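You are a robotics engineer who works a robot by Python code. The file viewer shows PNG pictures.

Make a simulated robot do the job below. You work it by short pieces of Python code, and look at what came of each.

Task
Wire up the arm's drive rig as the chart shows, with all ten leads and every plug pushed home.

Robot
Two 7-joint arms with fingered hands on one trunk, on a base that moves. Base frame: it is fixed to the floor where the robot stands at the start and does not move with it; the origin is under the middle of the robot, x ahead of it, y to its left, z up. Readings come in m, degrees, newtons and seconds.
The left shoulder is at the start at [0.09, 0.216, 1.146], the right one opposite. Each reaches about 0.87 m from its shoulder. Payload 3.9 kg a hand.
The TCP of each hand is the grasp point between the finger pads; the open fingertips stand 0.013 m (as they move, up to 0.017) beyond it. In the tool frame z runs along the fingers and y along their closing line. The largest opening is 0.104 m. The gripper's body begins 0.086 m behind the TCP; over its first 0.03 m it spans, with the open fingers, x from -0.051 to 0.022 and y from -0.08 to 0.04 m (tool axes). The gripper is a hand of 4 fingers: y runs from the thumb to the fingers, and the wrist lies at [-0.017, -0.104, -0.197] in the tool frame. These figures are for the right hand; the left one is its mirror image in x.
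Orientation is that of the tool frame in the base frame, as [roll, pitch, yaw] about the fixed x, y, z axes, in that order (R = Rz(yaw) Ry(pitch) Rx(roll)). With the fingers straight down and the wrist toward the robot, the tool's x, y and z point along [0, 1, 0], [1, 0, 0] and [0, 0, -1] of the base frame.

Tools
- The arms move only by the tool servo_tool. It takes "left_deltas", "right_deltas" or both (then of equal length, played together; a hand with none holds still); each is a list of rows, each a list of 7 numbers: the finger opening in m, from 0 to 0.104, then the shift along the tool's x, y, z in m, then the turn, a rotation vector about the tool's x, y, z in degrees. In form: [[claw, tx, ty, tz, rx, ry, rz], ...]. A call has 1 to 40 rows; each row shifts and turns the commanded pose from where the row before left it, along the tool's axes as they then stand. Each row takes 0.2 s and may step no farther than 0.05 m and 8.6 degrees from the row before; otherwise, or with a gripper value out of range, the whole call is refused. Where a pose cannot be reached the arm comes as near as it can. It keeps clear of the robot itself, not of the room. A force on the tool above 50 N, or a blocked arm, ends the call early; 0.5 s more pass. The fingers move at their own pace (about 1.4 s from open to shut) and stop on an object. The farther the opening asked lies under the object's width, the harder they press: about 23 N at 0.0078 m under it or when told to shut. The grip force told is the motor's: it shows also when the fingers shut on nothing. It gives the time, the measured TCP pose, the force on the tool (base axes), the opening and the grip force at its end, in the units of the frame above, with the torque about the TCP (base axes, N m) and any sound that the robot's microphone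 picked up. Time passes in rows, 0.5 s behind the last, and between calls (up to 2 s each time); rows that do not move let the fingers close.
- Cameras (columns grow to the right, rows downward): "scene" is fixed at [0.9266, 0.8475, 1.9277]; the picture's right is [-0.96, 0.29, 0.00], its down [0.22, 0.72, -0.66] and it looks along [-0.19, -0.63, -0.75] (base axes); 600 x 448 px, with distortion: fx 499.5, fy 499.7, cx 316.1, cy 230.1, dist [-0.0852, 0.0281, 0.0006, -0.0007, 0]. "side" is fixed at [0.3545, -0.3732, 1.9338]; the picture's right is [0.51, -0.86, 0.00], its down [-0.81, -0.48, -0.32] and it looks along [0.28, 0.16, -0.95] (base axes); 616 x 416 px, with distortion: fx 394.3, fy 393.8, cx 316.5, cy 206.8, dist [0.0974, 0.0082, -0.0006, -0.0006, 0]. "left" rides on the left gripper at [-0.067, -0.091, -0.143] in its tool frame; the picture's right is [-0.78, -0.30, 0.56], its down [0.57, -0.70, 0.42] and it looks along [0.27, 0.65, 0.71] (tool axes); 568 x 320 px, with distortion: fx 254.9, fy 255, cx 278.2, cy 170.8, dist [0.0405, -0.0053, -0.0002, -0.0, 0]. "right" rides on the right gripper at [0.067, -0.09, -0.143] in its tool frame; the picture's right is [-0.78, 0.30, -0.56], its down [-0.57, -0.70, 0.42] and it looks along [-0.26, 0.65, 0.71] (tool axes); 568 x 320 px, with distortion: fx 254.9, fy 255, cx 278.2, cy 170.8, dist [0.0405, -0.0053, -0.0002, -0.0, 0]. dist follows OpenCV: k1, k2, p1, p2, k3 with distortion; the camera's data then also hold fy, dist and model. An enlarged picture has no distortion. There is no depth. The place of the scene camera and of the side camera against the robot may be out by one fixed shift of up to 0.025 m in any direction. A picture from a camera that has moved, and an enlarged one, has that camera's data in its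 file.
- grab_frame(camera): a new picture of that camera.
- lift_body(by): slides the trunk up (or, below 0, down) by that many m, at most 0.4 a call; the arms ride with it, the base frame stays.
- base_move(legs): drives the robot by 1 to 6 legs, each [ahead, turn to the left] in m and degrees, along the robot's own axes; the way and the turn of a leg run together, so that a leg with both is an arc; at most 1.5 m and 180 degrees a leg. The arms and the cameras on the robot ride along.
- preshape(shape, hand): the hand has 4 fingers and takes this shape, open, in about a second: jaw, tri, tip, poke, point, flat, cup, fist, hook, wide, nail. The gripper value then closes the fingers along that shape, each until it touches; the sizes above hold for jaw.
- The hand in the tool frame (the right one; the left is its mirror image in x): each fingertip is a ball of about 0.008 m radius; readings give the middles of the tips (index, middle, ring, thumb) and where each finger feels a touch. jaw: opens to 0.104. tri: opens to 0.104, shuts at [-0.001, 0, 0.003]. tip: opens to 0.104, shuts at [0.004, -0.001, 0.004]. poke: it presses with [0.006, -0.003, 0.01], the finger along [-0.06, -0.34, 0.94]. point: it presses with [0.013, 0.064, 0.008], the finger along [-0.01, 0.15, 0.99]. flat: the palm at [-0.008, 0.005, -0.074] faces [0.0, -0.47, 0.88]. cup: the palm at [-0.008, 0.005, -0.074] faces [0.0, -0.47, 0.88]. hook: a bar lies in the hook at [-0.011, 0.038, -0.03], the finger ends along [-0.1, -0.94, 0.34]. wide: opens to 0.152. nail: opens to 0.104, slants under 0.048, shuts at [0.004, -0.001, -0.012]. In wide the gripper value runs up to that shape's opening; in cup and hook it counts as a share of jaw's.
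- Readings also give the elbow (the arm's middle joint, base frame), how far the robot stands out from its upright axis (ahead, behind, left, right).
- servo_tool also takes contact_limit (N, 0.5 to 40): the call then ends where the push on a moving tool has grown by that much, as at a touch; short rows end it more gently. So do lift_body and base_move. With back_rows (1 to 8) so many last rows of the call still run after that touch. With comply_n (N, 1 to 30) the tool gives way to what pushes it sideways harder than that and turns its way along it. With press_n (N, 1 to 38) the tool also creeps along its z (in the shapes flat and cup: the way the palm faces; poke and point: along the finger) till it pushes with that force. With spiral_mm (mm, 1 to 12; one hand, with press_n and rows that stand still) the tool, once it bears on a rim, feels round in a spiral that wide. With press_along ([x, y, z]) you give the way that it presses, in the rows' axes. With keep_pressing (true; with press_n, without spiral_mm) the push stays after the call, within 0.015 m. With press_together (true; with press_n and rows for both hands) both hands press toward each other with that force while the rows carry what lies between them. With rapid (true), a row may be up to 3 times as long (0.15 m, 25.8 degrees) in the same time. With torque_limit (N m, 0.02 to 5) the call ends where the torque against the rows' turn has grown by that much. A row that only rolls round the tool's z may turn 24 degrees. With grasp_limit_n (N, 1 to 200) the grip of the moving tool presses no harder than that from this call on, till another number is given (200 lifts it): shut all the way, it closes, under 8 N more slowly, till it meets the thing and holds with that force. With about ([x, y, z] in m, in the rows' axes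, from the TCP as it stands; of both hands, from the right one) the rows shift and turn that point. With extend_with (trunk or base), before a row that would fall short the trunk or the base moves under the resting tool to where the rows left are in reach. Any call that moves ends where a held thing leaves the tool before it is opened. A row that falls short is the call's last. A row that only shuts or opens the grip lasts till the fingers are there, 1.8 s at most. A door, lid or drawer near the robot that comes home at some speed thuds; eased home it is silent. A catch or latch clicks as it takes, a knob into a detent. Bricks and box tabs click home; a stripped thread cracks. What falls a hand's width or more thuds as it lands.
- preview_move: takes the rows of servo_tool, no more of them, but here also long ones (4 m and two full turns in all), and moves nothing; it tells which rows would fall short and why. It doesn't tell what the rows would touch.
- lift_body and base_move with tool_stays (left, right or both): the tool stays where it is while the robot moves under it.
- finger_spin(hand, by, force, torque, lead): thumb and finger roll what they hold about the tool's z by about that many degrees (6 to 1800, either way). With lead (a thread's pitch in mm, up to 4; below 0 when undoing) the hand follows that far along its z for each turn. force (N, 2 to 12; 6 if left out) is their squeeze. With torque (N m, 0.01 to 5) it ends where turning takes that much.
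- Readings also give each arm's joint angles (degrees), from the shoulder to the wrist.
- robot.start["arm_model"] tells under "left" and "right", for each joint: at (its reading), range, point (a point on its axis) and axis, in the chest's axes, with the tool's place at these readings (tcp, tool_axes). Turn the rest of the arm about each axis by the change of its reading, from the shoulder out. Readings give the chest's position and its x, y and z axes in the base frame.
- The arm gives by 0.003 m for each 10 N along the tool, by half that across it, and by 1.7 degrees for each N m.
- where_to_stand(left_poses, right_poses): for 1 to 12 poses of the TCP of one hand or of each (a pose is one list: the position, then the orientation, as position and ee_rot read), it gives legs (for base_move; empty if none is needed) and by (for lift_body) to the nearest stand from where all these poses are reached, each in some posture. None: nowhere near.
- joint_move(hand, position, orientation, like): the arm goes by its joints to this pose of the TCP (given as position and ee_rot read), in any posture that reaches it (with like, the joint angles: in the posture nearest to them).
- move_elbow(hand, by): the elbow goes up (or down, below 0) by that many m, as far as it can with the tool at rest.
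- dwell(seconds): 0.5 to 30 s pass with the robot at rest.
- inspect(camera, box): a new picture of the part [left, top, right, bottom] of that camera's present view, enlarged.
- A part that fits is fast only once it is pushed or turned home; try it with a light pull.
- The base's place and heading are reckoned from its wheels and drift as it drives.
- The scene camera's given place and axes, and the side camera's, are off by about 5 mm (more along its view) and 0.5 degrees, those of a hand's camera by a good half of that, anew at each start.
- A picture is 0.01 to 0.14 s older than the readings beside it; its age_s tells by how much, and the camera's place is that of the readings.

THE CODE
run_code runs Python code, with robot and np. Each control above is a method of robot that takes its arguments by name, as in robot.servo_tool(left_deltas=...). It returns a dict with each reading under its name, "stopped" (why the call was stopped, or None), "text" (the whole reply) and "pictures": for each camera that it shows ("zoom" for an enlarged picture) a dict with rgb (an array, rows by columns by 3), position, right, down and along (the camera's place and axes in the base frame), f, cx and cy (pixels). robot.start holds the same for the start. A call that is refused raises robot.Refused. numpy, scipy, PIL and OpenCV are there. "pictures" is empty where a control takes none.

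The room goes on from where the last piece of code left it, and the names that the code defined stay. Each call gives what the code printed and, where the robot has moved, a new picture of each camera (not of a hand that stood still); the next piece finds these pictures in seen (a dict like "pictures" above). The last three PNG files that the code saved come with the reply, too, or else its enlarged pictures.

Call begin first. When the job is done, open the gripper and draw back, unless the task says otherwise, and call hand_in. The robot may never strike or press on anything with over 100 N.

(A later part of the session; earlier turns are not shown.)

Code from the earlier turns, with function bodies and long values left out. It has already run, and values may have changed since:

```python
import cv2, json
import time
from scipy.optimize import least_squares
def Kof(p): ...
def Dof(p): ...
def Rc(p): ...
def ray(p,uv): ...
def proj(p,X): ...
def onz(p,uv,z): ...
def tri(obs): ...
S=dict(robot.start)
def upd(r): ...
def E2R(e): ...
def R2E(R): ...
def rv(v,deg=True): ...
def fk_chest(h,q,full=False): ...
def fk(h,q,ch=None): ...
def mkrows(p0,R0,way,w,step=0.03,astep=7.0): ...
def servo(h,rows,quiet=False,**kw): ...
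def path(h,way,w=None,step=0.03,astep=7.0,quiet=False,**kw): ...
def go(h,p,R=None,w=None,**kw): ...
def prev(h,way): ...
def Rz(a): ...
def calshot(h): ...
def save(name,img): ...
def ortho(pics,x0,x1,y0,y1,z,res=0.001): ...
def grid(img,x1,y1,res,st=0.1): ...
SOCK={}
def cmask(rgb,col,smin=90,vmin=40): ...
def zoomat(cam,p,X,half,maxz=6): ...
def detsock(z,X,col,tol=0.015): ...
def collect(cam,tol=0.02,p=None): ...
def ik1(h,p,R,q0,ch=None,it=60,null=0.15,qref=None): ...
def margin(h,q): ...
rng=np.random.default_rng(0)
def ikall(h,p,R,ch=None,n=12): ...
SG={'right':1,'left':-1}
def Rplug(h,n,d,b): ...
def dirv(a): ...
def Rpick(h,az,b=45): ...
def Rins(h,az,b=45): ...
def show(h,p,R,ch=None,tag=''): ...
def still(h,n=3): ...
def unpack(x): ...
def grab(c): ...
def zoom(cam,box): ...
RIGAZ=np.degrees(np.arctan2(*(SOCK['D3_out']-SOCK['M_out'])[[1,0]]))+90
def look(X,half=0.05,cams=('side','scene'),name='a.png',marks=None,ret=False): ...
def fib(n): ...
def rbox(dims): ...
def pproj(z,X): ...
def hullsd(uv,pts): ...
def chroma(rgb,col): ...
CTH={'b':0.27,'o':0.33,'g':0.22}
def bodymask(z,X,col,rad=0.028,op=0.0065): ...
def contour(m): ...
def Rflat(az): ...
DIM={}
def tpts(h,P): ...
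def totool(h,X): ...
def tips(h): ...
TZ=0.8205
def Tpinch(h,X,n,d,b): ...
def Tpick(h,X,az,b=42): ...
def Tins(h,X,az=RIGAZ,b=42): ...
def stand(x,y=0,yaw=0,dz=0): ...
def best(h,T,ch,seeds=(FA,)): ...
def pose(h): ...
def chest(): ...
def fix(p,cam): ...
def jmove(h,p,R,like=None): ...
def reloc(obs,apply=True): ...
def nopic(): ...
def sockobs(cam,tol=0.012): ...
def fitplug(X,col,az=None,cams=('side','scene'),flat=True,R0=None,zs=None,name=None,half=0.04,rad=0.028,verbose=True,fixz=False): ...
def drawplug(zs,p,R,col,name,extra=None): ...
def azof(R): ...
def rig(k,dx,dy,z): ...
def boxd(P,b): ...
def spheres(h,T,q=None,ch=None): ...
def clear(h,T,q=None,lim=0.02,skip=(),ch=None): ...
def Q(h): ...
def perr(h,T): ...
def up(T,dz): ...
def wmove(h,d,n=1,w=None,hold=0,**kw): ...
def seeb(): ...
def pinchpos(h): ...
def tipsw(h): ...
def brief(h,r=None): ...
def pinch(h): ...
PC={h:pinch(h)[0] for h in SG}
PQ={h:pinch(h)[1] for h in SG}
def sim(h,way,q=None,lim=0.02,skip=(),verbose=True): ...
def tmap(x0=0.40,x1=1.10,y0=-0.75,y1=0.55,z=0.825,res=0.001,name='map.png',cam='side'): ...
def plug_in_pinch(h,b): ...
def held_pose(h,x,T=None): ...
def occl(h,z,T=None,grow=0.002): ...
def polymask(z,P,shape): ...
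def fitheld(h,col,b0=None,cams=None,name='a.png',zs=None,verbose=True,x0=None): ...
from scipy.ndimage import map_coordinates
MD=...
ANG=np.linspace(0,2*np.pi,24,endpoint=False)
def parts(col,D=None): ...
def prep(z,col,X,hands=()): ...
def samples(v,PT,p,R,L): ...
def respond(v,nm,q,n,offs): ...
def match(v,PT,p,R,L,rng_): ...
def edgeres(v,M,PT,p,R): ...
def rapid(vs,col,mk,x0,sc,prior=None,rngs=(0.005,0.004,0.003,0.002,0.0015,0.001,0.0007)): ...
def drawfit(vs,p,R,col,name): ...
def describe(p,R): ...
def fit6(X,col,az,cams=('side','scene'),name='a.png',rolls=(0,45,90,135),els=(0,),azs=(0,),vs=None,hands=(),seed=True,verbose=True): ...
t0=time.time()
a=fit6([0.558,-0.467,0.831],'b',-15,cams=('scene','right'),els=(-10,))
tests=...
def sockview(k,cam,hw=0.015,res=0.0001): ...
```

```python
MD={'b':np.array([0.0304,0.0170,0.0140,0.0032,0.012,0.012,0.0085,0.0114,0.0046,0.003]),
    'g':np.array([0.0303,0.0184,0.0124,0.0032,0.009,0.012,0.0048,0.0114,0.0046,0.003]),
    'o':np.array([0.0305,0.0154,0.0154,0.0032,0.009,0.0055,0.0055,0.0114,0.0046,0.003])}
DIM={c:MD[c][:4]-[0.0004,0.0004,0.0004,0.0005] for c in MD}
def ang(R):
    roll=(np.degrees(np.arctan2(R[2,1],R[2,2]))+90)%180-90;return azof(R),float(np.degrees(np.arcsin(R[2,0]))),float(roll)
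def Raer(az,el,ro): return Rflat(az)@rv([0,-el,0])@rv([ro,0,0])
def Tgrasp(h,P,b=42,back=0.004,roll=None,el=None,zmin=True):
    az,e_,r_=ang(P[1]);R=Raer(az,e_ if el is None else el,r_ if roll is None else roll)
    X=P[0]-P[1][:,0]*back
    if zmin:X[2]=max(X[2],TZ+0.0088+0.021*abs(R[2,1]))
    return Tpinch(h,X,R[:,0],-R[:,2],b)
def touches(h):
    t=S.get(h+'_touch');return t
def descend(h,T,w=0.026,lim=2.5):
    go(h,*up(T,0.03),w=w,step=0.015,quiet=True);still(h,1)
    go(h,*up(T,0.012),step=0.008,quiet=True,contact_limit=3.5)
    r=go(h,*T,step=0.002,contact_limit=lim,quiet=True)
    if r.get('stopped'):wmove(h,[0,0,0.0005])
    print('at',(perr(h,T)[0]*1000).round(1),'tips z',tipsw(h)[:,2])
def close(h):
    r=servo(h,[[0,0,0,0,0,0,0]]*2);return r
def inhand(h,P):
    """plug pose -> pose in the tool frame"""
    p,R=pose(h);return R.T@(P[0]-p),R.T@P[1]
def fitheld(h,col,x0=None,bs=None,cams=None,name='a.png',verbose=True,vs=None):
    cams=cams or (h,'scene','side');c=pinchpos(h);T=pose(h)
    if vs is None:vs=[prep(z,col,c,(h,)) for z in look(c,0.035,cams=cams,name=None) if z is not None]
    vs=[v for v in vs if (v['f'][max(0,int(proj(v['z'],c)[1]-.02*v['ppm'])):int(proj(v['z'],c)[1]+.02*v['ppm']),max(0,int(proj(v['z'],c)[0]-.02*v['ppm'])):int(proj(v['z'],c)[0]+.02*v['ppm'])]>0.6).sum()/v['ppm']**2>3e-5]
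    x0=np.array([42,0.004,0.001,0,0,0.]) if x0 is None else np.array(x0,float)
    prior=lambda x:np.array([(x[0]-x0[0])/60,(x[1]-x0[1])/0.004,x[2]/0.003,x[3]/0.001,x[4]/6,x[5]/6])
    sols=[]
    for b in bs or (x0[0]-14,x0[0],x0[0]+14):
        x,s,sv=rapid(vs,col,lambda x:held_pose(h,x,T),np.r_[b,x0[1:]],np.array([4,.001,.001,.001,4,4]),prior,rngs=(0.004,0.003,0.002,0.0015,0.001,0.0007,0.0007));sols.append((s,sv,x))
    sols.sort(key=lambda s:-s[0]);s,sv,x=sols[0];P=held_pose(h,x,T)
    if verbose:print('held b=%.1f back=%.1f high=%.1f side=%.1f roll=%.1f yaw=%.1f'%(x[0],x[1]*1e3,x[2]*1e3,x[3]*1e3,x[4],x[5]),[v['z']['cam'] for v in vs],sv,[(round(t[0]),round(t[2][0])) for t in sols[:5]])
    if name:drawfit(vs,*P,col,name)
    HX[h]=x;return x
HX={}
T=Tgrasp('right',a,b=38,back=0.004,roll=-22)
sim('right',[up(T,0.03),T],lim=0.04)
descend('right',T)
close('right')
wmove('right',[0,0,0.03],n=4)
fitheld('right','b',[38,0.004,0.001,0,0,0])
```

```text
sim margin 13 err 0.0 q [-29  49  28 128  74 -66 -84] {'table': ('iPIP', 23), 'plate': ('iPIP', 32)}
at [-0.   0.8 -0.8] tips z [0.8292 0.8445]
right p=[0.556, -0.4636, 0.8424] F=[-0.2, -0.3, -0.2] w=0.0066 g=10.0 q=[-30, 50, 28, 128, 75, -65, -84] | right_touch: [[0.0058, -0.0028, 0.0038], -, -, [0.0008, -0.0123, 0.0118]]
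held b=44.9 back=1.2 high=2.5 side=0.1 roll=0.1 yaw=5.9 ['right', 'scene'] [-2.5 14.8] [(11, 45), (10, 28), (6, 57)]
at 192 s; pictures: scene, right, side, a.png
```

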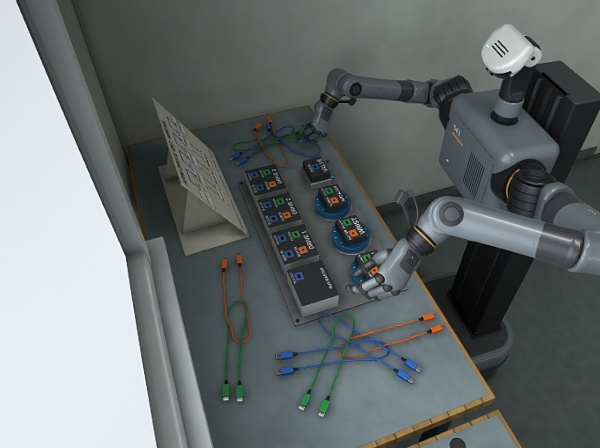

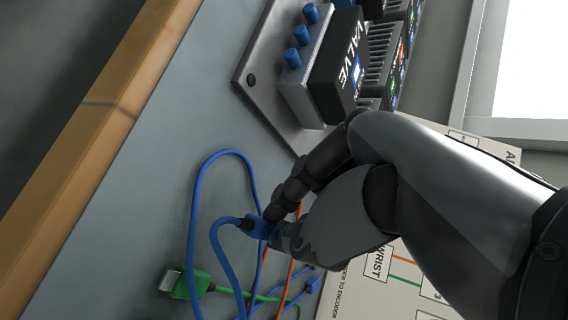

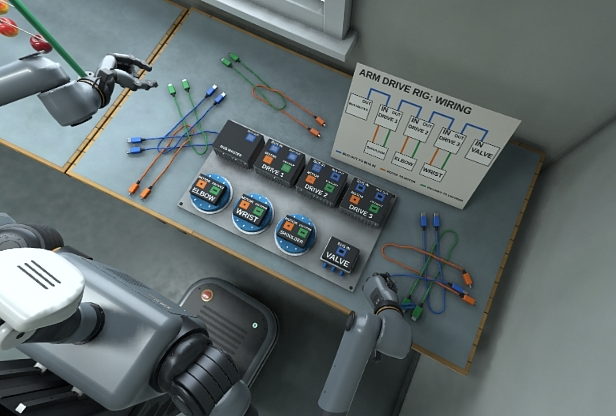

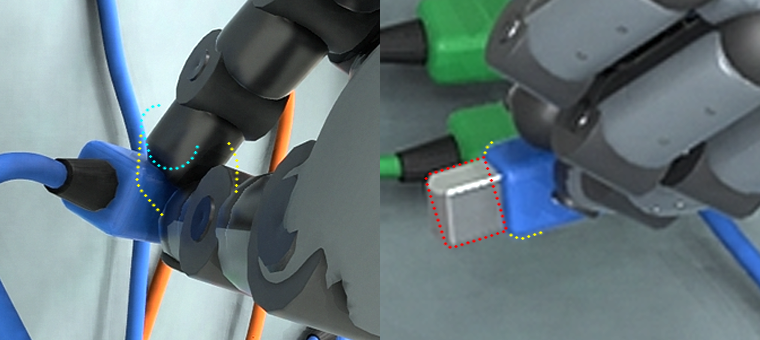

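```python
X=pinchpos('right')+[0,0,-0.008]
a=fit6(X,'b',-12,cams=('scene','right','side'),els=(-15,),rolls=(0,30,60,90,120,150),hands=('right',),seed=False)
print(inhand('right',a),pinchpos('right'))
```

```text
b p=[ 0.5545 -0.4695  0.8615] az=-22.4 el=-24.9 roll=80.5 [12.5  5.2  0.1] alts [(18, '80.5'), (15, '-53.8'), (14, '-18.8'), (14, '-73.5'), (9, '81.1')]
(array([ 0.0065, -0.0046,  0.0107]), array([[-0.4537, -0.8905,  0.0341],
       [ 0.0148, -0.0458, -0.9988],
       [ 0.891 , -0.4527,  0.0339]])) [ 0.5541 -0.464   0.8681]
at 192 s; pictures: a.png
```

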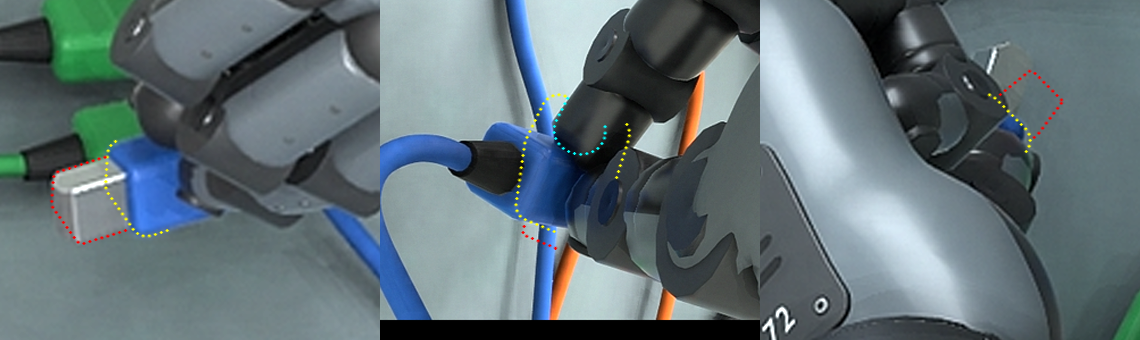

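```python
def small(v,X,ppm=1300,n=112):
    z=v['z'];u=proj(z,X);k=ppm/v['ppm'];M=np.array([[k,0,n/2-k*u[0]],[0,k,n/2-k*u[1]]])
    W=lambda a,bv=0:cv2.warpAffine(cv2.GaussianBlur(a.astype(np.float32),(0,0),0.5/k),M,(n,n),borderValue=bv)
    f=W(v['f']);oc=W(v['oc'],1);L=np.exp(v['lum'])-12;col=v['f']>0.7
    ref=np.median(L[col]) if col.sum()>20 else 120
    dk=W((L<0.55*ref)&(v['f']<0.3))
    fo=cv2.morphologyEx(f,cv2.MORPH_OPEN,cv2.getStructuringElement(cv2.MORPH_ELLIPSE,(8,8)))
    body=fo*1.0+(f-fo)*0.3-(1-f)*(1-oc)*(1-0.45*dk);cone=(dk*1.5-(1-dk)*1.5)*(1-oc)-f*oc;nose=-f*0.5-dk*0.2*(1-oc)
    A=np.array([[z['f']*k,0,z['cx']*k+M[0,2]],[0,z['f']*k,z['cy']*k+M[1,2]],[0,0,1]])@Rc(z)
    return dict(A=A,o=z['position'],tab=np.stack([np.zeros_like(f),body,cone,nose]).reshape(4,-1),n=n)
def coarse_parts(col):
    L,W,T,r,nl,nw,nt,cl,r1,r2=MD[col];c=0.0012
    B=np.array([[a*(L/2-(i!=0)*c),b*(W/2-(i!=1)*c),d*(T/2-(i!=2)*c)] for a in(-1,1) for b in(-1,1) for d in(-1,1) for i in range(3)])
    PT=parts(col);return np.vstack([B,PT['cone'][::3],np.array([[L/2+a*nl,b*nw/2,d*nt/2] for a in(0,1) for b in(-1,1) for d in(-1,1)])])
AR=np.arange(112*112)
def rscore(sm,CP,p,R,L):
    s=0;W=CP@R.T+p
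    for m in sm:
        Y=(W-m['o'])@m['A'].T;uv=(Y[:,:2]/Y[:,2:]*16).astype(np.int32);cx=R[:,0]@(m['o']-p);im=np.zeros((m['n'],m['n']),np.uint8)
        for k in((2,1,3) if cx>L/2 else((3,1,2) if cx<-L/2 else(2,3,1))):
            cv2.fillConvexPoly(im,cv2.convexHull(uv[:24] if k==1 else(uv[24:40] if k==2 else uv[40:])),k,8,4)
        s+=m['tab'][im.ravel(),AR].sum()
    return s
def cem(vs,col,X,mk,x0,sd,prior=None,n=220,it=12):
    sm=[small(v,X) for v in vs];CP=coarse_parts(col);mu=np.array(x0,float);Cv=np.diag(np.array(sd,float)**2);best=(-1e9,None)
    for i in range(it):
        xs=rng.multivariate_normal(mu,Cv,n*(3 if i==0 else 1));sc=np.array([rscore(sm,CP,*mk(x),MD[col][0])-(4*(prior(x)**2).sum() if prior else 0) for x in xs])
        o=np.argsort(-sc)[:n//9];d=xs[o]-mu;Cv=0.25*Cv+0.75*(0.5*np.cov(xs[o].T)+0.5*d.T@d/len(o));mu=xs[o].mean(0)
        if sc[o[0]]>best[0]:best=(sc[o[0]],xs[o[0]])
    return best[1],best[0]
FINE=(0.002,0.0015,0.001,0.0007,0.0007)
def fit6(X,col,az,cams=('side','scene'),name='a.png',rolls=(0,45,90,135),el=0,vs=None,hands=(),sd=(0.005,20,10),verbose=True):
    X=np.array(X,float)
    if vs is None:vs=[prep(z,col,X,hands) for z in look(X,0.035,cams=cams,name=None) if z is not None]
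    mk=lambda x:(X+x[:3],Raer(*x[3:]))
    x,s0=cem(vs,col,X,mk,[0,0,0,az,el,rolls[0]],[sd[0]]*3+[sd[1],sd[2],40 if len(rolls)>1 else 5]);sols=[]
    for ro in ([x[5]+r for r in rolls] if len(rolls)>1 else rolls):
        y,s,sv=rapid(vs,col,mk,np.r_[x[:5],ro],np.array([.001,.001,.001,4,4,5]),rngs=FINE);sols.append((s,sv,*mk(y)))
    sols.sort(key=lambda s:-s[0]);s,sv,p,R=sols[0]
    if verbose:print(col,describe(p,R),[v['z']['cam'] for v in vs],sv,'coarse',round(s0),'alts',[(round(t[0]),round(ang(t[3])[2])) for t in sols[:5]])
    if name:drawfit(vs,p,R,col,name)
    fit6.vs=vs;return p,R
t0=time.time()
a=fit6(X,'b',-12,cams=('scene','right','side'),el=-15,hands=('right',))
print(time.time()-t0,inhand('right',a),pinchpos('right'))
```

```text
b p=[ 0.5528 -0.4696  0.8621] az=-17.0 el=-39.9 roll=-15.7 ['scene', 'right', 'side'] [ 6.4  5.  -0.6] coarse 772 alts [(11, -16), (9, 63), (7, -59), (7, 36)]
13.611334323883057 (array([ 0.0075, -0.0053,  0.0093]), array([[-0.2232,  0.1601, -0.9615],
       [ 0.1404,  0.9814,  0.1308],
       [ 0.9646, -0.1058, -0.2416]])) [ 0.5541 -0.464   0.8681]
at 192 s; pictures: a.png
```

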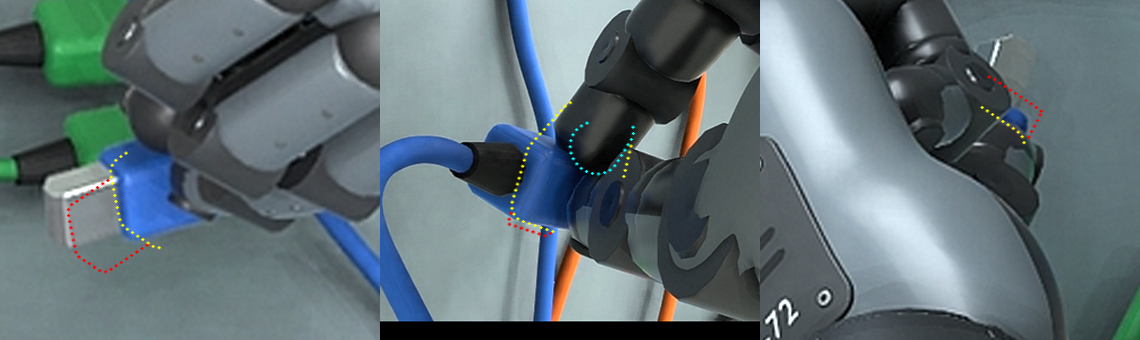

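```python
def occl(h,z,T=None,grow=0.001,c=None):
    p,R=T or pose(h);m=np.zeros(z['rgb'].shape[:2],np.uint8);s=np.array([SG[h],1,1]);c=p+R@PC[h] if c is None else c;dc=np.linalg.norm(c-z['position'])
    it,tt=tips(h);it=it*s;tt=tt*s;di=it-[0.0086,0.0205,0.0043];dt=tt-[0,-0.0223,0.0024];A=np.array
    chains=[[(it,0.0082),(A([0.009,0.0265,-0.0115])+0.85*di,0.0108),(A([0.011,0.035,-0.034])+0.6*di,0.0115),((0.011,0.03,-0.082),0.013)],
            [(tt,0.0095),(A([0,-0.0295,-0.017])+0.85*dt,0.0115),(A([0.002,-0.037,-0.049])+0.5*dt,0.014),((0.004,-0.035,-0.08),0.02),((-0.012,-0.03,-0.12),0.03),((-0.017,-0.104,-0.197),0.045)],
            [((-0.011,-0.004,-0.046),0.008),((-0.011,0.004,-0.032),0.0105),((-0.011,0.03,-0.032),0.011),((-0.011,0.03,-0.08),0.012)],
            [((-0.03,-0.007,-0.054),0.008),((-0.031,0.004,-0.038),0.0105),((-0.034,0.03,-0.036),0.011),((-0.035,0.03,-0.085),0.012),((-0.015,-0.01,-0.11),0.03)]]
    for chn in chains:
        for (a,ra),(b,rb) in zip(chn[:-1],chn[1:]):
            for t in np.linspace(0,1,8):
                X=p+R@((np.array(a)*(1-t)+np.array(b)*t)*s);d=(X-z['position'])@z['along']
                if d<0.05:continue
                u=pproj(z,X[None])[0];rr=ra*(1-t)+rb*t+grow
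                if np.abs(u).max()>5000:continue
                cv2.circle(m,(int(u[0]),int(u[1])),int(rr*z['f']/d),1,-1)
    return m
def prep(z,col,X,hands=()):
    g=lambda a:cv2.GaussianBlur(a.astype(np.float32),(0,0),0.9)
    rgb=g(z['rgb']);ch=chroma(rgb,col);ok=cv2.dilate(cmask(z['rgb'],col,35,10),np.ones((5,5),np.uint8))
    f=np.clip((ch-(CTH[col]-0.17))/0.30,0,1)*g(ok);ppm=z['f']/((np.array(X)-z['position'])@z['along'])
    oc=np.zeros(ch.shape,np.uint8)
    for h in hands:oc|=occl(h,z)
    return dict(z=z,f=f,lum=np.log(rgb.max(2)+12),oc=oc,ppm=ppm)
a=fit6(X,'b',-12,cams=('scene','right','side'),el=0,hands=('right',),sd=(0.005,15,12))
print(inhand('right',a),tips('right'))
ims=[]
for v in fit6.vs:
    im=v['z']['rgb'].copy();cs,_=cv2.findContours(v['oc'],cv2.RETR_LIST,cv2.CHAIN_APPROX_NONE);cv2.drawContours(im,cs,-1,(255,0,255),1);ims.append(im[:319])
save('b.png',np.hstack(ims))
```

```text
b p=[ 0.5526 -0.4687  0.8613] az=-15.9 el=-33.8 roll=-22.7 ['scene', 'right', 'side'] [7.8 3.  0.9] coarse 602 alts [(12, -23), (11, 64), (11, -46), (11, 19)]
(array([ 0.0082, -0.0044,  0.0096]), array([[-0.3263, -0.2787,  0.9032],
       [ 0.1405, -0.9592, -0.2453],
       [ 0.9348,  0.0468,  0.3522]])) (array([0.0068, 0.001 , 0.0024]), array([-0.0039, -0.0098,  0.0027]))
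at 192 s; pictures: a.png, b.png
```

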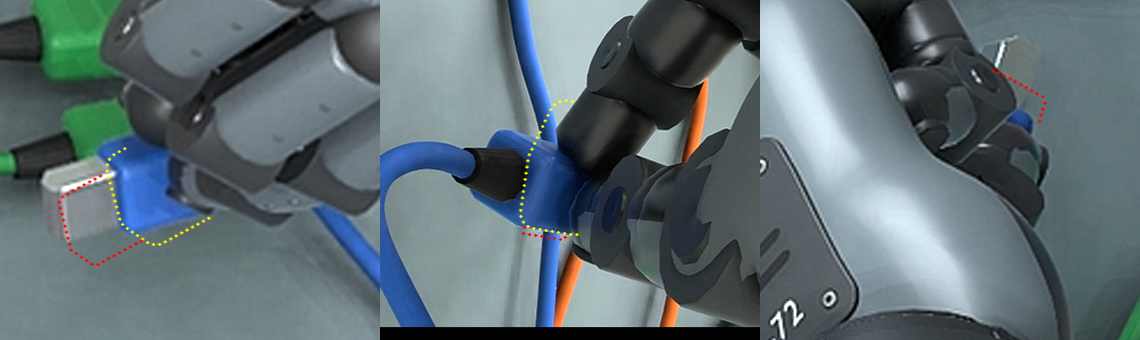

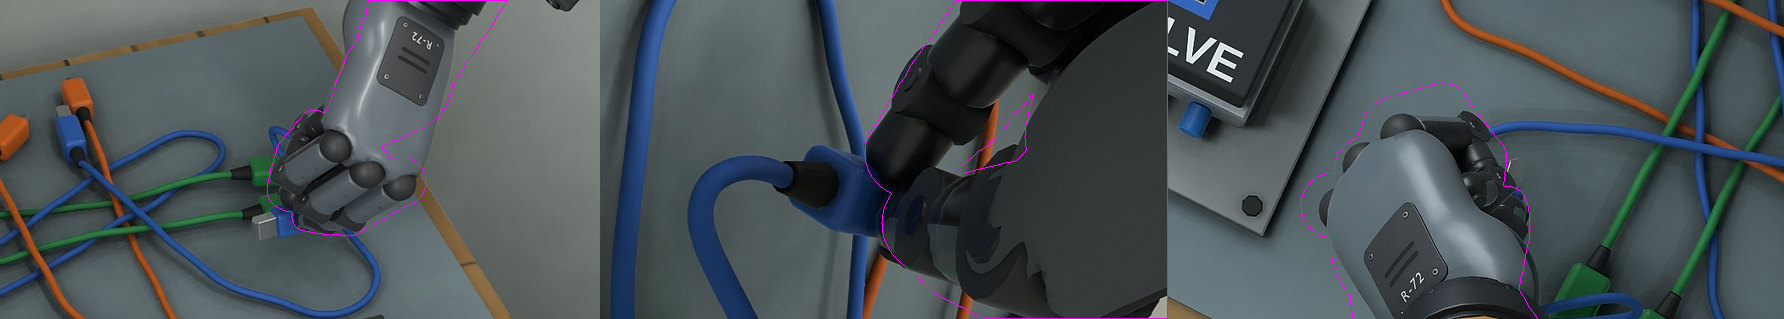

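```python
def unfit(vs,p,i,uv):
    v=vs[i];u=proj(v['z'],p);k=min(3,max(1,5200/v['ppm']));return v['z'],((uv[0]-380*i-190)/k+u[0],(uv[1]-170)/k+u[1])
vs=fit6.vs
tip,e=tri([unfit(vs,a[0],0,(48,205)),unfit(vs,a[0],2,(1020,43))]);print(tip,e)
o,d=ray(*unfit(vs,a[0],1,(462,162)));ts=np.linspace(0.1,0.25,300);c=o+d*ts[:,None];k=np.argmin(np.abs(np.linalg.norm(c-tip,axis=1)-0.0535)+(ts>0.18));tail=c[k];print(tail,ts[k])
n=(tip-tail)/np.linalg.norm(tip-tail);X=tip-n*0.027;print(X,np.degrees(np.arctan2(n[1],n[0])),np.degrees(np.arcsin(n[2])))
mk=lambda x:(X+x[:3],Raer(*x[3:]));sols=[]
for ro in range(0,180,20):
    y,s,sv=rapid(vs,'b',mk,[0,0,0,np.degrees(np.arctan2(n[1],n[0])),np.degrees(np.arcsin(n[2])),ro],np.array([.001,.001,.001,4,4,5]),rngs=FINE);sols.append((s,y));print(ro,round(s),describe(*mk(y)))
y=max(sols,key=lambda t:t[0])[1];a=mk(y);drawfit(vs,*a,'b','a.png')
sm=[small(v,X) for v in vs];print(rscore(sm,coarse_parts('b'),*a,0.03))
```

```text
[ 0.5813 -0.4694  0.8588] [0.0003, 0.0003]
[ 0.5282 -0.4767  0.8557] 0.1697324414715719
[ 0.5546 -0.4731  0.8572] 7.76116609068459 3.2789933662210458
0 36 p=[ 0.5538 -0.4722  0.8586] az=10.8 el=3.9 roll=-10.8
20 36 p=[ 0.5538 -0.4722  0.8586] az=10.8 el=3.8 roll=-8.3
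40 36 p=[ 0.5541 -0.4729  0.8579] az=8.5 el=2.0 roll=75.1
60 35 p=[ 0.554  -0.4729  0.8579] az=8.5 el=1.9 roll=75.4
80 36 p=[ 0.5539 -0.473   0.8579] az=8.3 el=1.4 roll=76.2
100 46 p=[ 0.5542 -0.4723  0.8582] az=10.2 el=3.6 roll=-81.3
120 46 p=[ 0.5542 -0.4723  0.8582] az=10.2 el=3.6 roll=-81.3
140 31 p=[ 0.5539 -0.4724  0.8583] az=10.1 el=3.1 roll=-29.9
160 37 p=[ 0.5539 -0.4722  0.8586] az=10.8 el=4.1 roll=-10.7
713.4723
at 192 s; pictures: a.png
```

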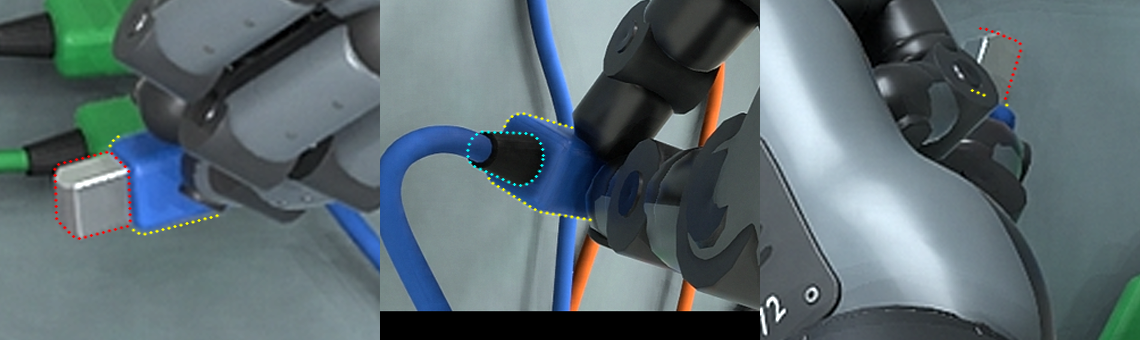

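```python
def Tfor(G,p,R):
    Rt=R@G[1].T;return np.array(p,float)-Rt@G[0],Rt
G=inhand('right',a)
def Pz(P,daz,pos): return np.array(pos,float),Rz(daz)@P[1]
way=[Tfor(G,*Pz(a,-30,[0.53,-0.50,0.88])),Tfor(G,*Pz(a,-70,[0.51,-0.57,0.87])),Tfor(G,*Pz(a,-95,[0.51,-0.63,0.85]))]
sim('right',way+[up(way[-1],-0.021)],lim=0.04);prev('right',way)
path('right',way,step=0.008,astep=4)
look([0.56,-0.54,0.84],0.14,name='a.png');
```

```text
sim margin 7 err 0.0 q [-11  49  14 108  12 -86   5] {'table': ('iPIP', 25)}
preview: every row is in reach
right fingertips at the last pose, as now bent (base frame): [[0.521, -0.628, 0.858], [0.538, -0.611, 0.916], [0.535, -0.622, 0.932], [0.509, -0.632, 0.865]]
right p=[0.5198, -0.6316, 0.8629] F=[-0.3, 0.2, 0.3] w=0.0005 g=10.5 q=[-11, 50, 16, 110, 14, -89, 4] | right_touch: [[0.0062, -0.0031, 0.005], -, -, [0.0004, -0.0123, 0.0124]]
at 198 s; pictures: scene, right, side, a.png
```

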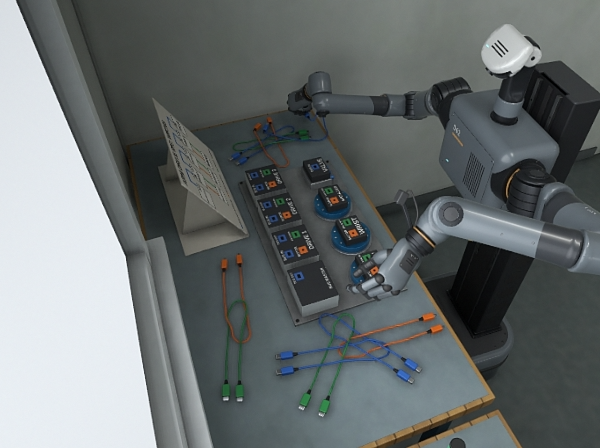

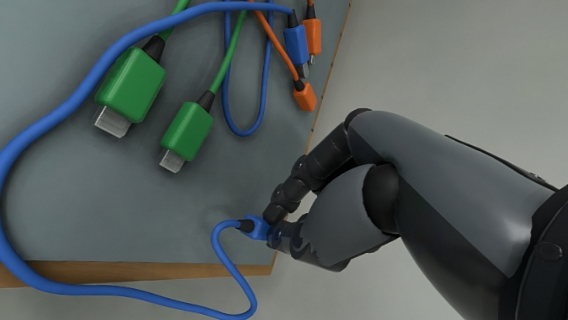

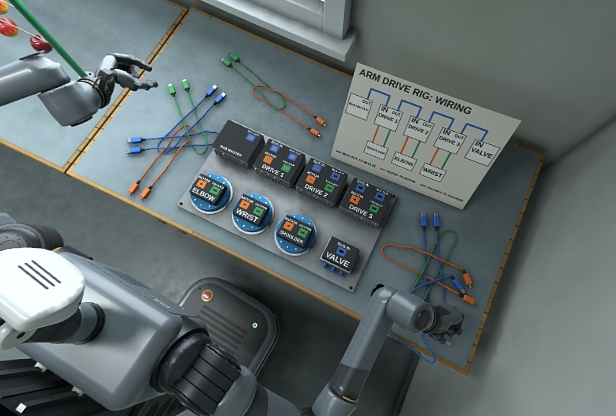

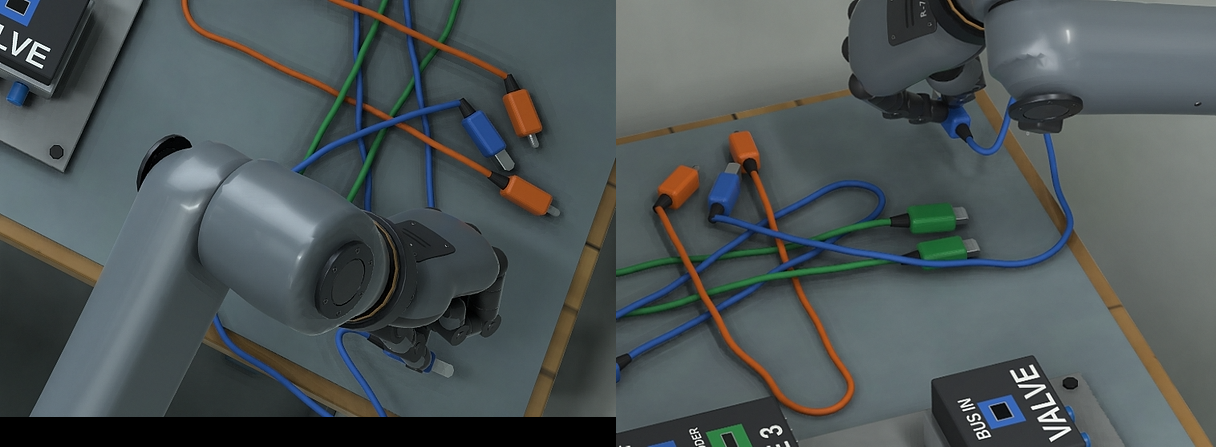

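```python
way=[Tfor(G,*Pz(a,-120,[0.565,-0.66,0.85]))]
sim('right',way+[up(way[-1],-0.021)],lim=0.04)
show('right',*Tpick('right',[0.565,-0.66,0.83],250))
path('right',way,step=0.006,astep=3)
look([0.56,-0.54,0.84],0.14,name='a.png');
```

```text
sim margin 17 err 0.0 q [ 13  52   2  80   8 -96  22] {'table': ('iPIP', 25)}
 right [([-2, 26, 18, 97, -31, -65, 12], 47, [0.21, -0.36, 0.86]), ([-12, 82, -19, 102, 3, -73, 61], 42, [0.19, -0.51, 1.07])]
right p=[0.5745, -0.6657, 0.8654] F=[0.1, 0.2, 0.2] w=0.0016 g=10.2 q=[14, 52, 4, 81, 7, -98, 19] | right_touch: [[0.0059, -0.0021, 0.0053], -, -, [0.0006, -0.013, 0.0119]]
at 201 s; pictures: scene, right, side, a.png
```

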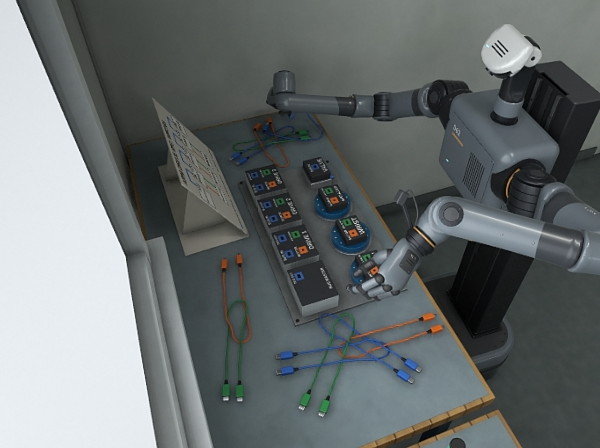

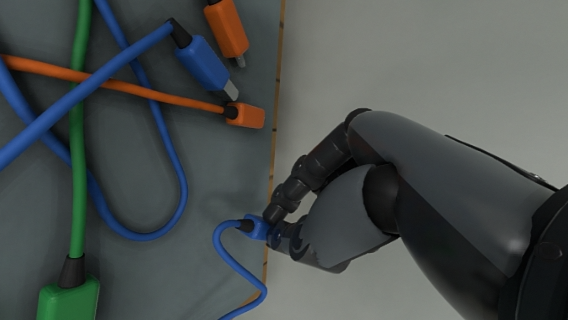

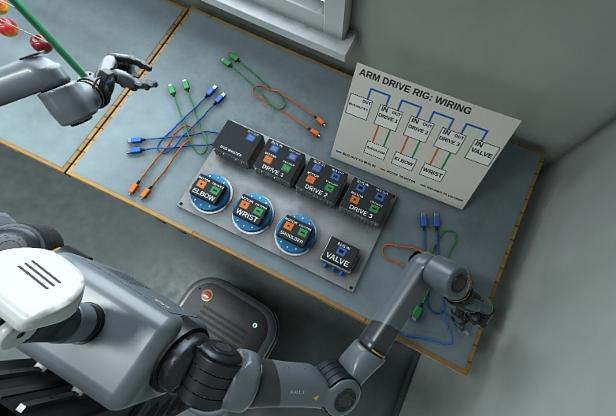

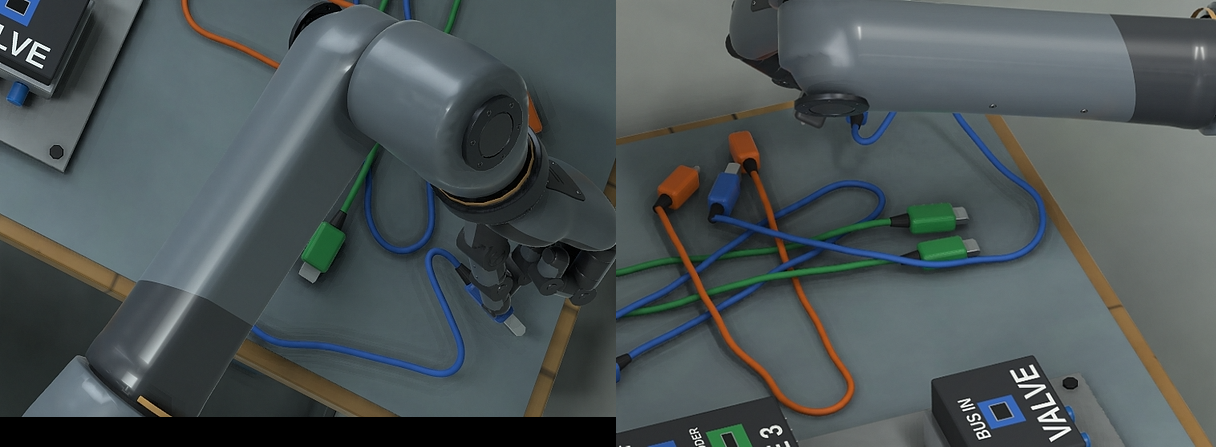

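```python
r=wmove('right',[0,0,-0.026],n=13,contact_limit=2.5)
servo('right',[[0.024,0,0,0,0,0,0]]*2)
wmove('right',[0,0,0.05],n=5)
T=Tpick('right',[0.56,-0.62,0.98],265,75);sim('right',[T]);go('right',*T)
a=fit6([0.565,-0.66,0.829],'b',250,cams=('side','scene','right'),hands=('right',),sd=(0.005,15,5))
look([0.58,-0.58,0.84],0.1,name='b.png');
```

```text
right p=[0.5733, -0.6668, 0.843] F=[0.5, -0.4, -0.7] w=0.0 g=13.9 q=[13, 51, 3, 80, 6, -96, 21] | right_touch: [[0.0046, -0.0042, 0.0051], -, -, [0.0, -0.0145, 0.0123]] | stopped in row 13 (right hand): the force on the tool changed by as much as was asked; 
right p=[0.5732, -0.667, 0.8429] F=[0.1, -0.2, 0.5] w=0.026 g=0.1 q=[13, 51, 3, 80, 6, -96, 21]
sim margin 17 err 0.0 q [  0  48  36 113  33 -92   2] {}
right p=[0.5596, -0.6252, 0.9855] F=[0.1, -0.7, 0.4] w=0.0256 g=0.0 q=[2, 45, 37, 113, 30, -94, -1]
b p=[ 0.5585 -0.6212  0.8323] az=-53.1 el=-6.2 roll=-66.8 ['side', 'scene', 'right'] [ 0.  49.6 55. ] coarse 1582 alts [(105, -67), (92, 4), (84, -15), (76, 56)]
at 208 s; pictures: scene, right, side, a.png, b.png
```

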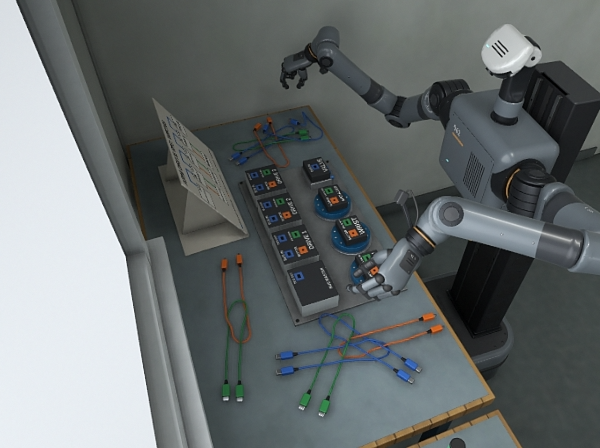

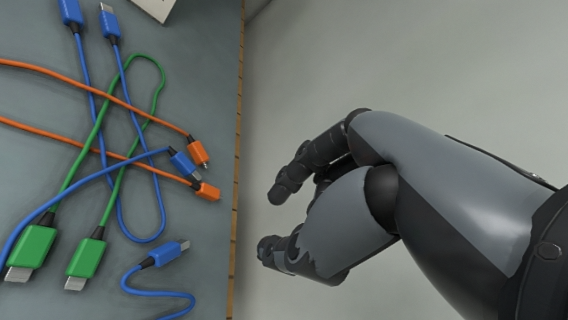

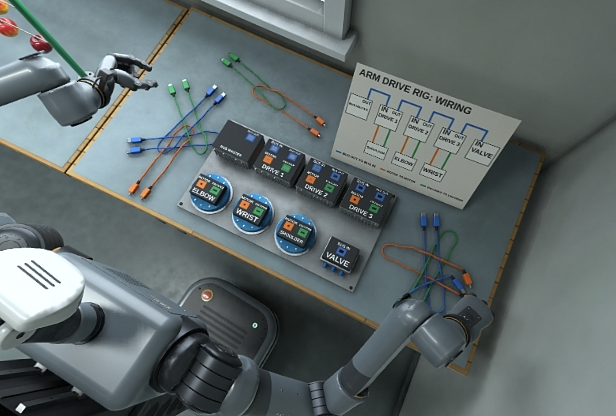

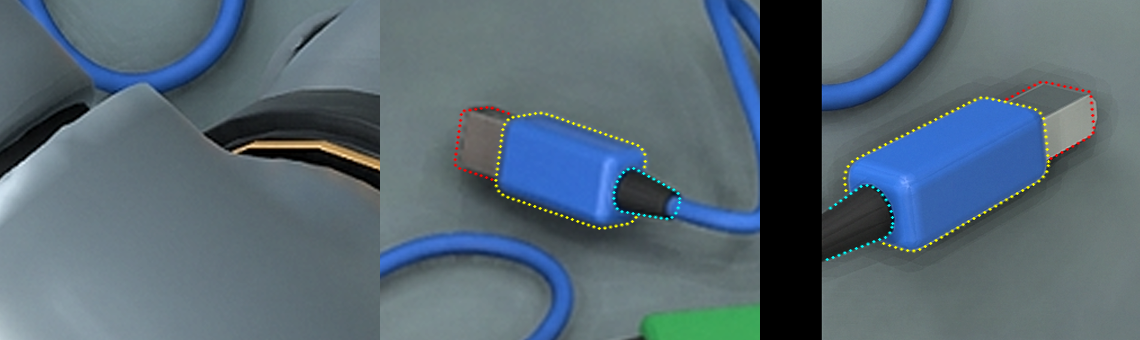

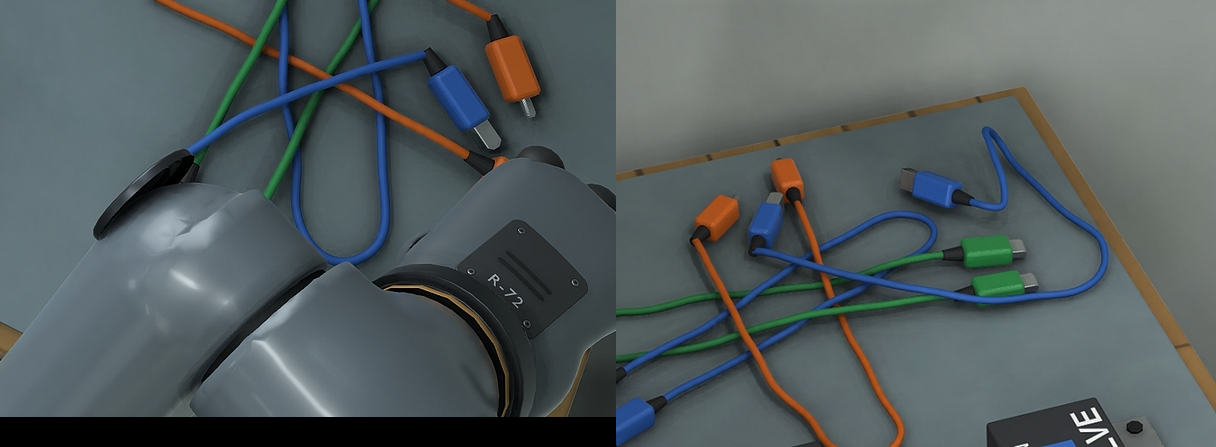

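```python
def swap(P): return P[0],P[1]@rv([90,0,0])     # treat the thickness as the pinch direction
def held_pose(h,x,T=None):
    p,R=T or pose(h);Rp=R@PQ[h]@plug_in_pinch(h,x[0])@rv([x[4],0,x[5]])
    return p+R@PC[h]+Rp@np.array([x[1],x[3],-x[2]]),(Rp@rv([90,0,0]) if ACROSS[h] else Rp)
ACROSS={'left':False,'right':True}
print(ang(swap(a)[1]))
T=Tgrasp('right',swap(a),b=42,back=0.004,roll=11)
sim('right',[up(T,0.03),T],lim=0.04)
descend('right',T,w=0.026)
look(a[0],0.03,cams=('scene','right'),name='b.png')
close('right')
wmove('right',[0,0,0.02],n=4)
def fitheld(h,col,x0=None,cams=None,name='a.png',verbose=True,vs=None,sdb=20,coarse=True):
    cams=cams or (h,'scene','side');c=pinchpos(h);T=pose(h)
    if vs is None:vs=[prep(z,col,c,(h,)) for z in look(c,0.035,cams=cams,name=None) if z is not None]
    def seen_(v):
        u=proj(v['z'],c);r=.03*v['ppm'];sl=np.s_[max(0,int(u[1]-r)):int(u[1]+r),max(0,int(u[0]-r)):int(u[0]+r)]
        return (v['f'][sl]>0.6).sum()/v['ppm']**2>2e-5
    vs=[v for v in vs if seen_(v)]
    x0=np.array([42,0.004,0.001,0,0,0.]) if x0 is None else np.array(x0,float)
    prior=lambda x:np.array([(x[0]-x0[0])/60,(x[1]-x0[1])/0.004,x[2]/0.003,x[3]/0.0012,x[4]/8,x[5]/6]);mk=lambda x:held_pose(h,x,T)
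    starts=[x0]
    if coarse:starts.append(cem(vs,col,c,mk,x0,[sdb,0.002,0.002,0.001,6,5],prior,n=100,it=7)[0])
    sols=[]
    for s0 in starts:
        x,s,sv=rapid(vs,col,mk,s0,np.array([4,.001,.001,.001,4,4]),prior,rngs=(0.003,0.002,0.0015,0.001,0.0007,0.0007));sols.append((s,sv,x))
    sols.sort(key=lambda s:-s[0]);s,sv,x=sols[0];P=held_pose(h,x,T)
    if verbose:print('held b=%.1f back=%.1f high=%.1f side=%.1f roll=%.1f yaw=%.1f'%(x[0],x[1]*1e3,x[2]*1e3,x[3]*1e3,x[4],x[5]),[v['z']['cam'] for v in vs],sv,[(round(t[0]),round(t[2][0])) for t in sols[:5]])
    if name:drawfit(vs,*P,col,name)
    HX[h]=x;fitheld.vs=vs;return x
fitheld('right','b')
```

```text
(-53.09018324291896, -6.156141797460046, 23.233455131078387)
sim margin 24 err 0.0 q [-22  27  39 114  62 -44 -63] {'table': ('tMCP', 27)}
right p=[0.5553, -0.6179, 0.8405] F=[1.6, -0.8, 2.6] w=0.0252 g=0.0 q=[-22, 26, 40, 114, 62, -46, -64] | right_touch: [-, -, -, [0.0031, -0.0251, 0.0131]] | stopped in row 6 (right hand): the force on the tool changed by as much as was asked; 
at [ 1.1 -1.2 -2.3] tips z [0.84   0.8318]
right p=[0.5572, -0.6161, 0.8449] F=[1.1, 1.0, 7.5] w=0.0051 g=0.1 q=[-22, 26, 40, 115, 62, -46, -63] | right_touch: [[0.0047, 0.001, 0.0025], -, -, -]
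right p=[0.5563, -0.6196, 0.8545] F=[0.2, -0.1, 0.7] w=0.0 g=9.6 q=[-22, 28, 41, 115, 62, -47, -62] | stopped in row 4 (right hand): the held thing left the tool; the commanded pose is now the measured one
held b=52.7 back=1.8 high=-1.3 side=0.2 roll=-0.8 yaw=-2.3 ['right', 'scene', 'side'] [-0.  -4.6  0. ] [(-5, 53), (-7, 24)]
at 217 s; pictures: scene, right, side, b.png, a.png
```

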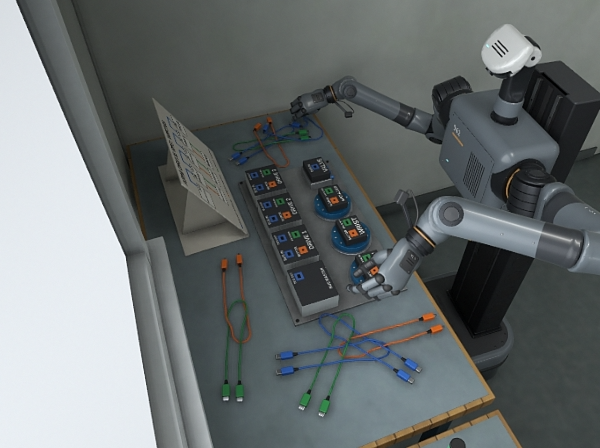

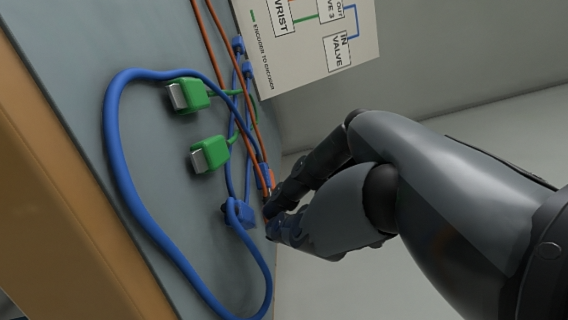

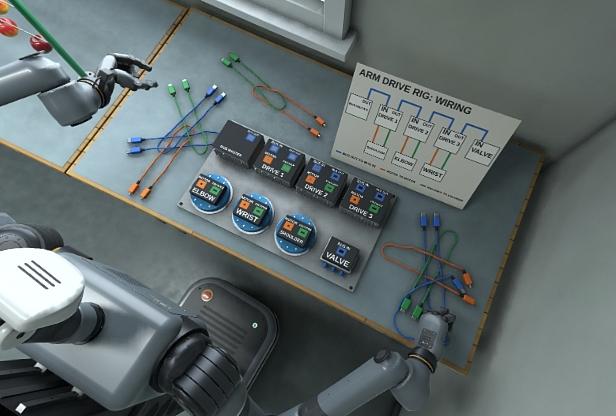

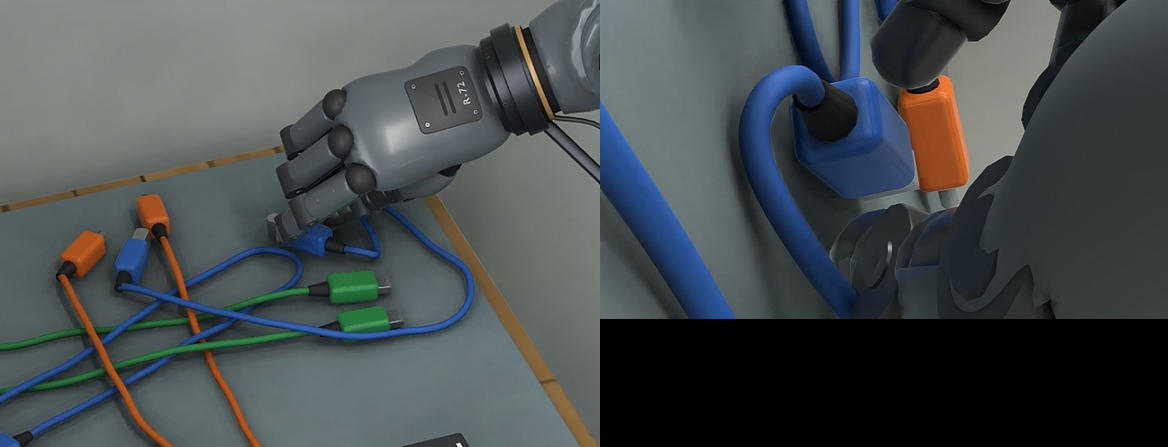

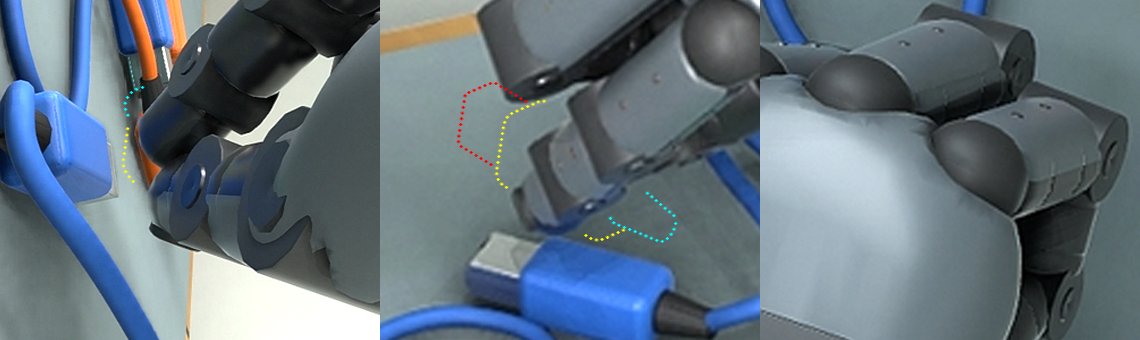

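```python
servo('right',[[0.026,0,0,0,0,0,0]],quiet=True)
T=Tpick('right',[0.53,-0.60,0.90],300,62);go('right',*T)
a=fit6([0.56,-0.62,0.828],'b',-53,cams=('side','scene','right'),hands=('right',),sd=(0.005,15,5))
```

```text
right p=[0.5304, -0.6024, 0.9054] F=[-0.1, 0.5, -0.1] w=0.0258 g=0.0 q=[-21, 39, 42, 122, 53, -69, -37]
b p=[ 0.5545 -0.6083  0.827 ] az=-39.5 el=-1.3 roll=3.2 ['side', 'scene', 'right'] [ 0. 42. 34.] coarse 1834 alts [(76, 3), (60, -25), (58, 78), (54, -67)]
at 219 s; pictures: scene, right, side, a.png
```

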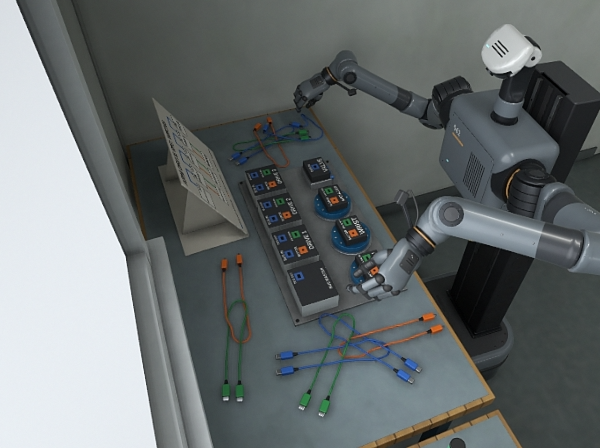

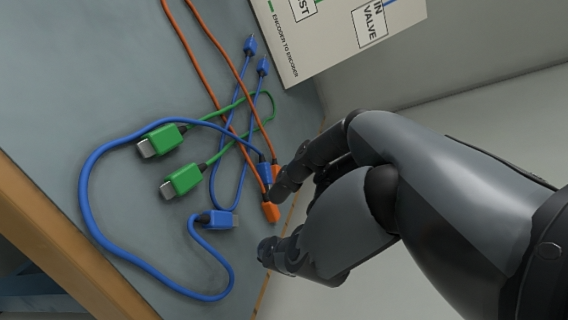

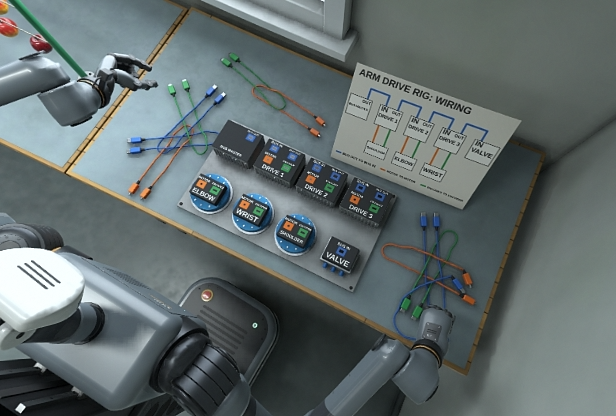

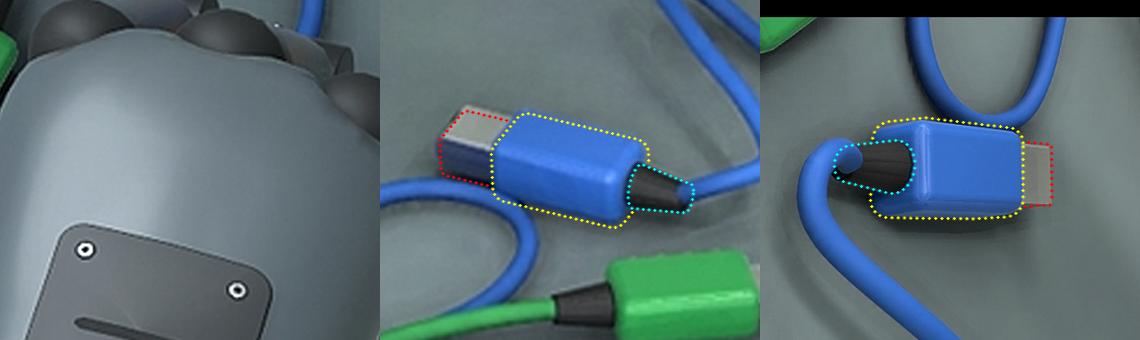

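```python
def landing(h,T,cam,name='b.png',hw=0.05,w=0.026):
    c=T[0]+T[1]@PC[h];z=zoomat(cam,grab(cam),c,hw*1.2);res=0.0003;im=ortho([z],c[0]-hw,c[0]+hw,c[1]-hw,c[1]+hw,TZ+0.003,res)
    for t in([SG[h]*0.0086,0.0075+w/2,0.0043],[0,-0.0093-w/2,0.0024]):
        X=T[0]+T[1]@t;cv2.circle(im,(int((c[1]+hw-X[1])/res),int((c[0]+hw-X[0])/res)),int(0.008/res),(255,255,0),1)
    save(name,np.clip(im*1.4,0,255).astype(np.uint8))
ACROSS['right']=False
T=Tgrasp('right',a,b=44,back=0.005,roll=-2,el=0)
landing('right',T,'right')
```

```text
at 219 s; pictures: b.png
```

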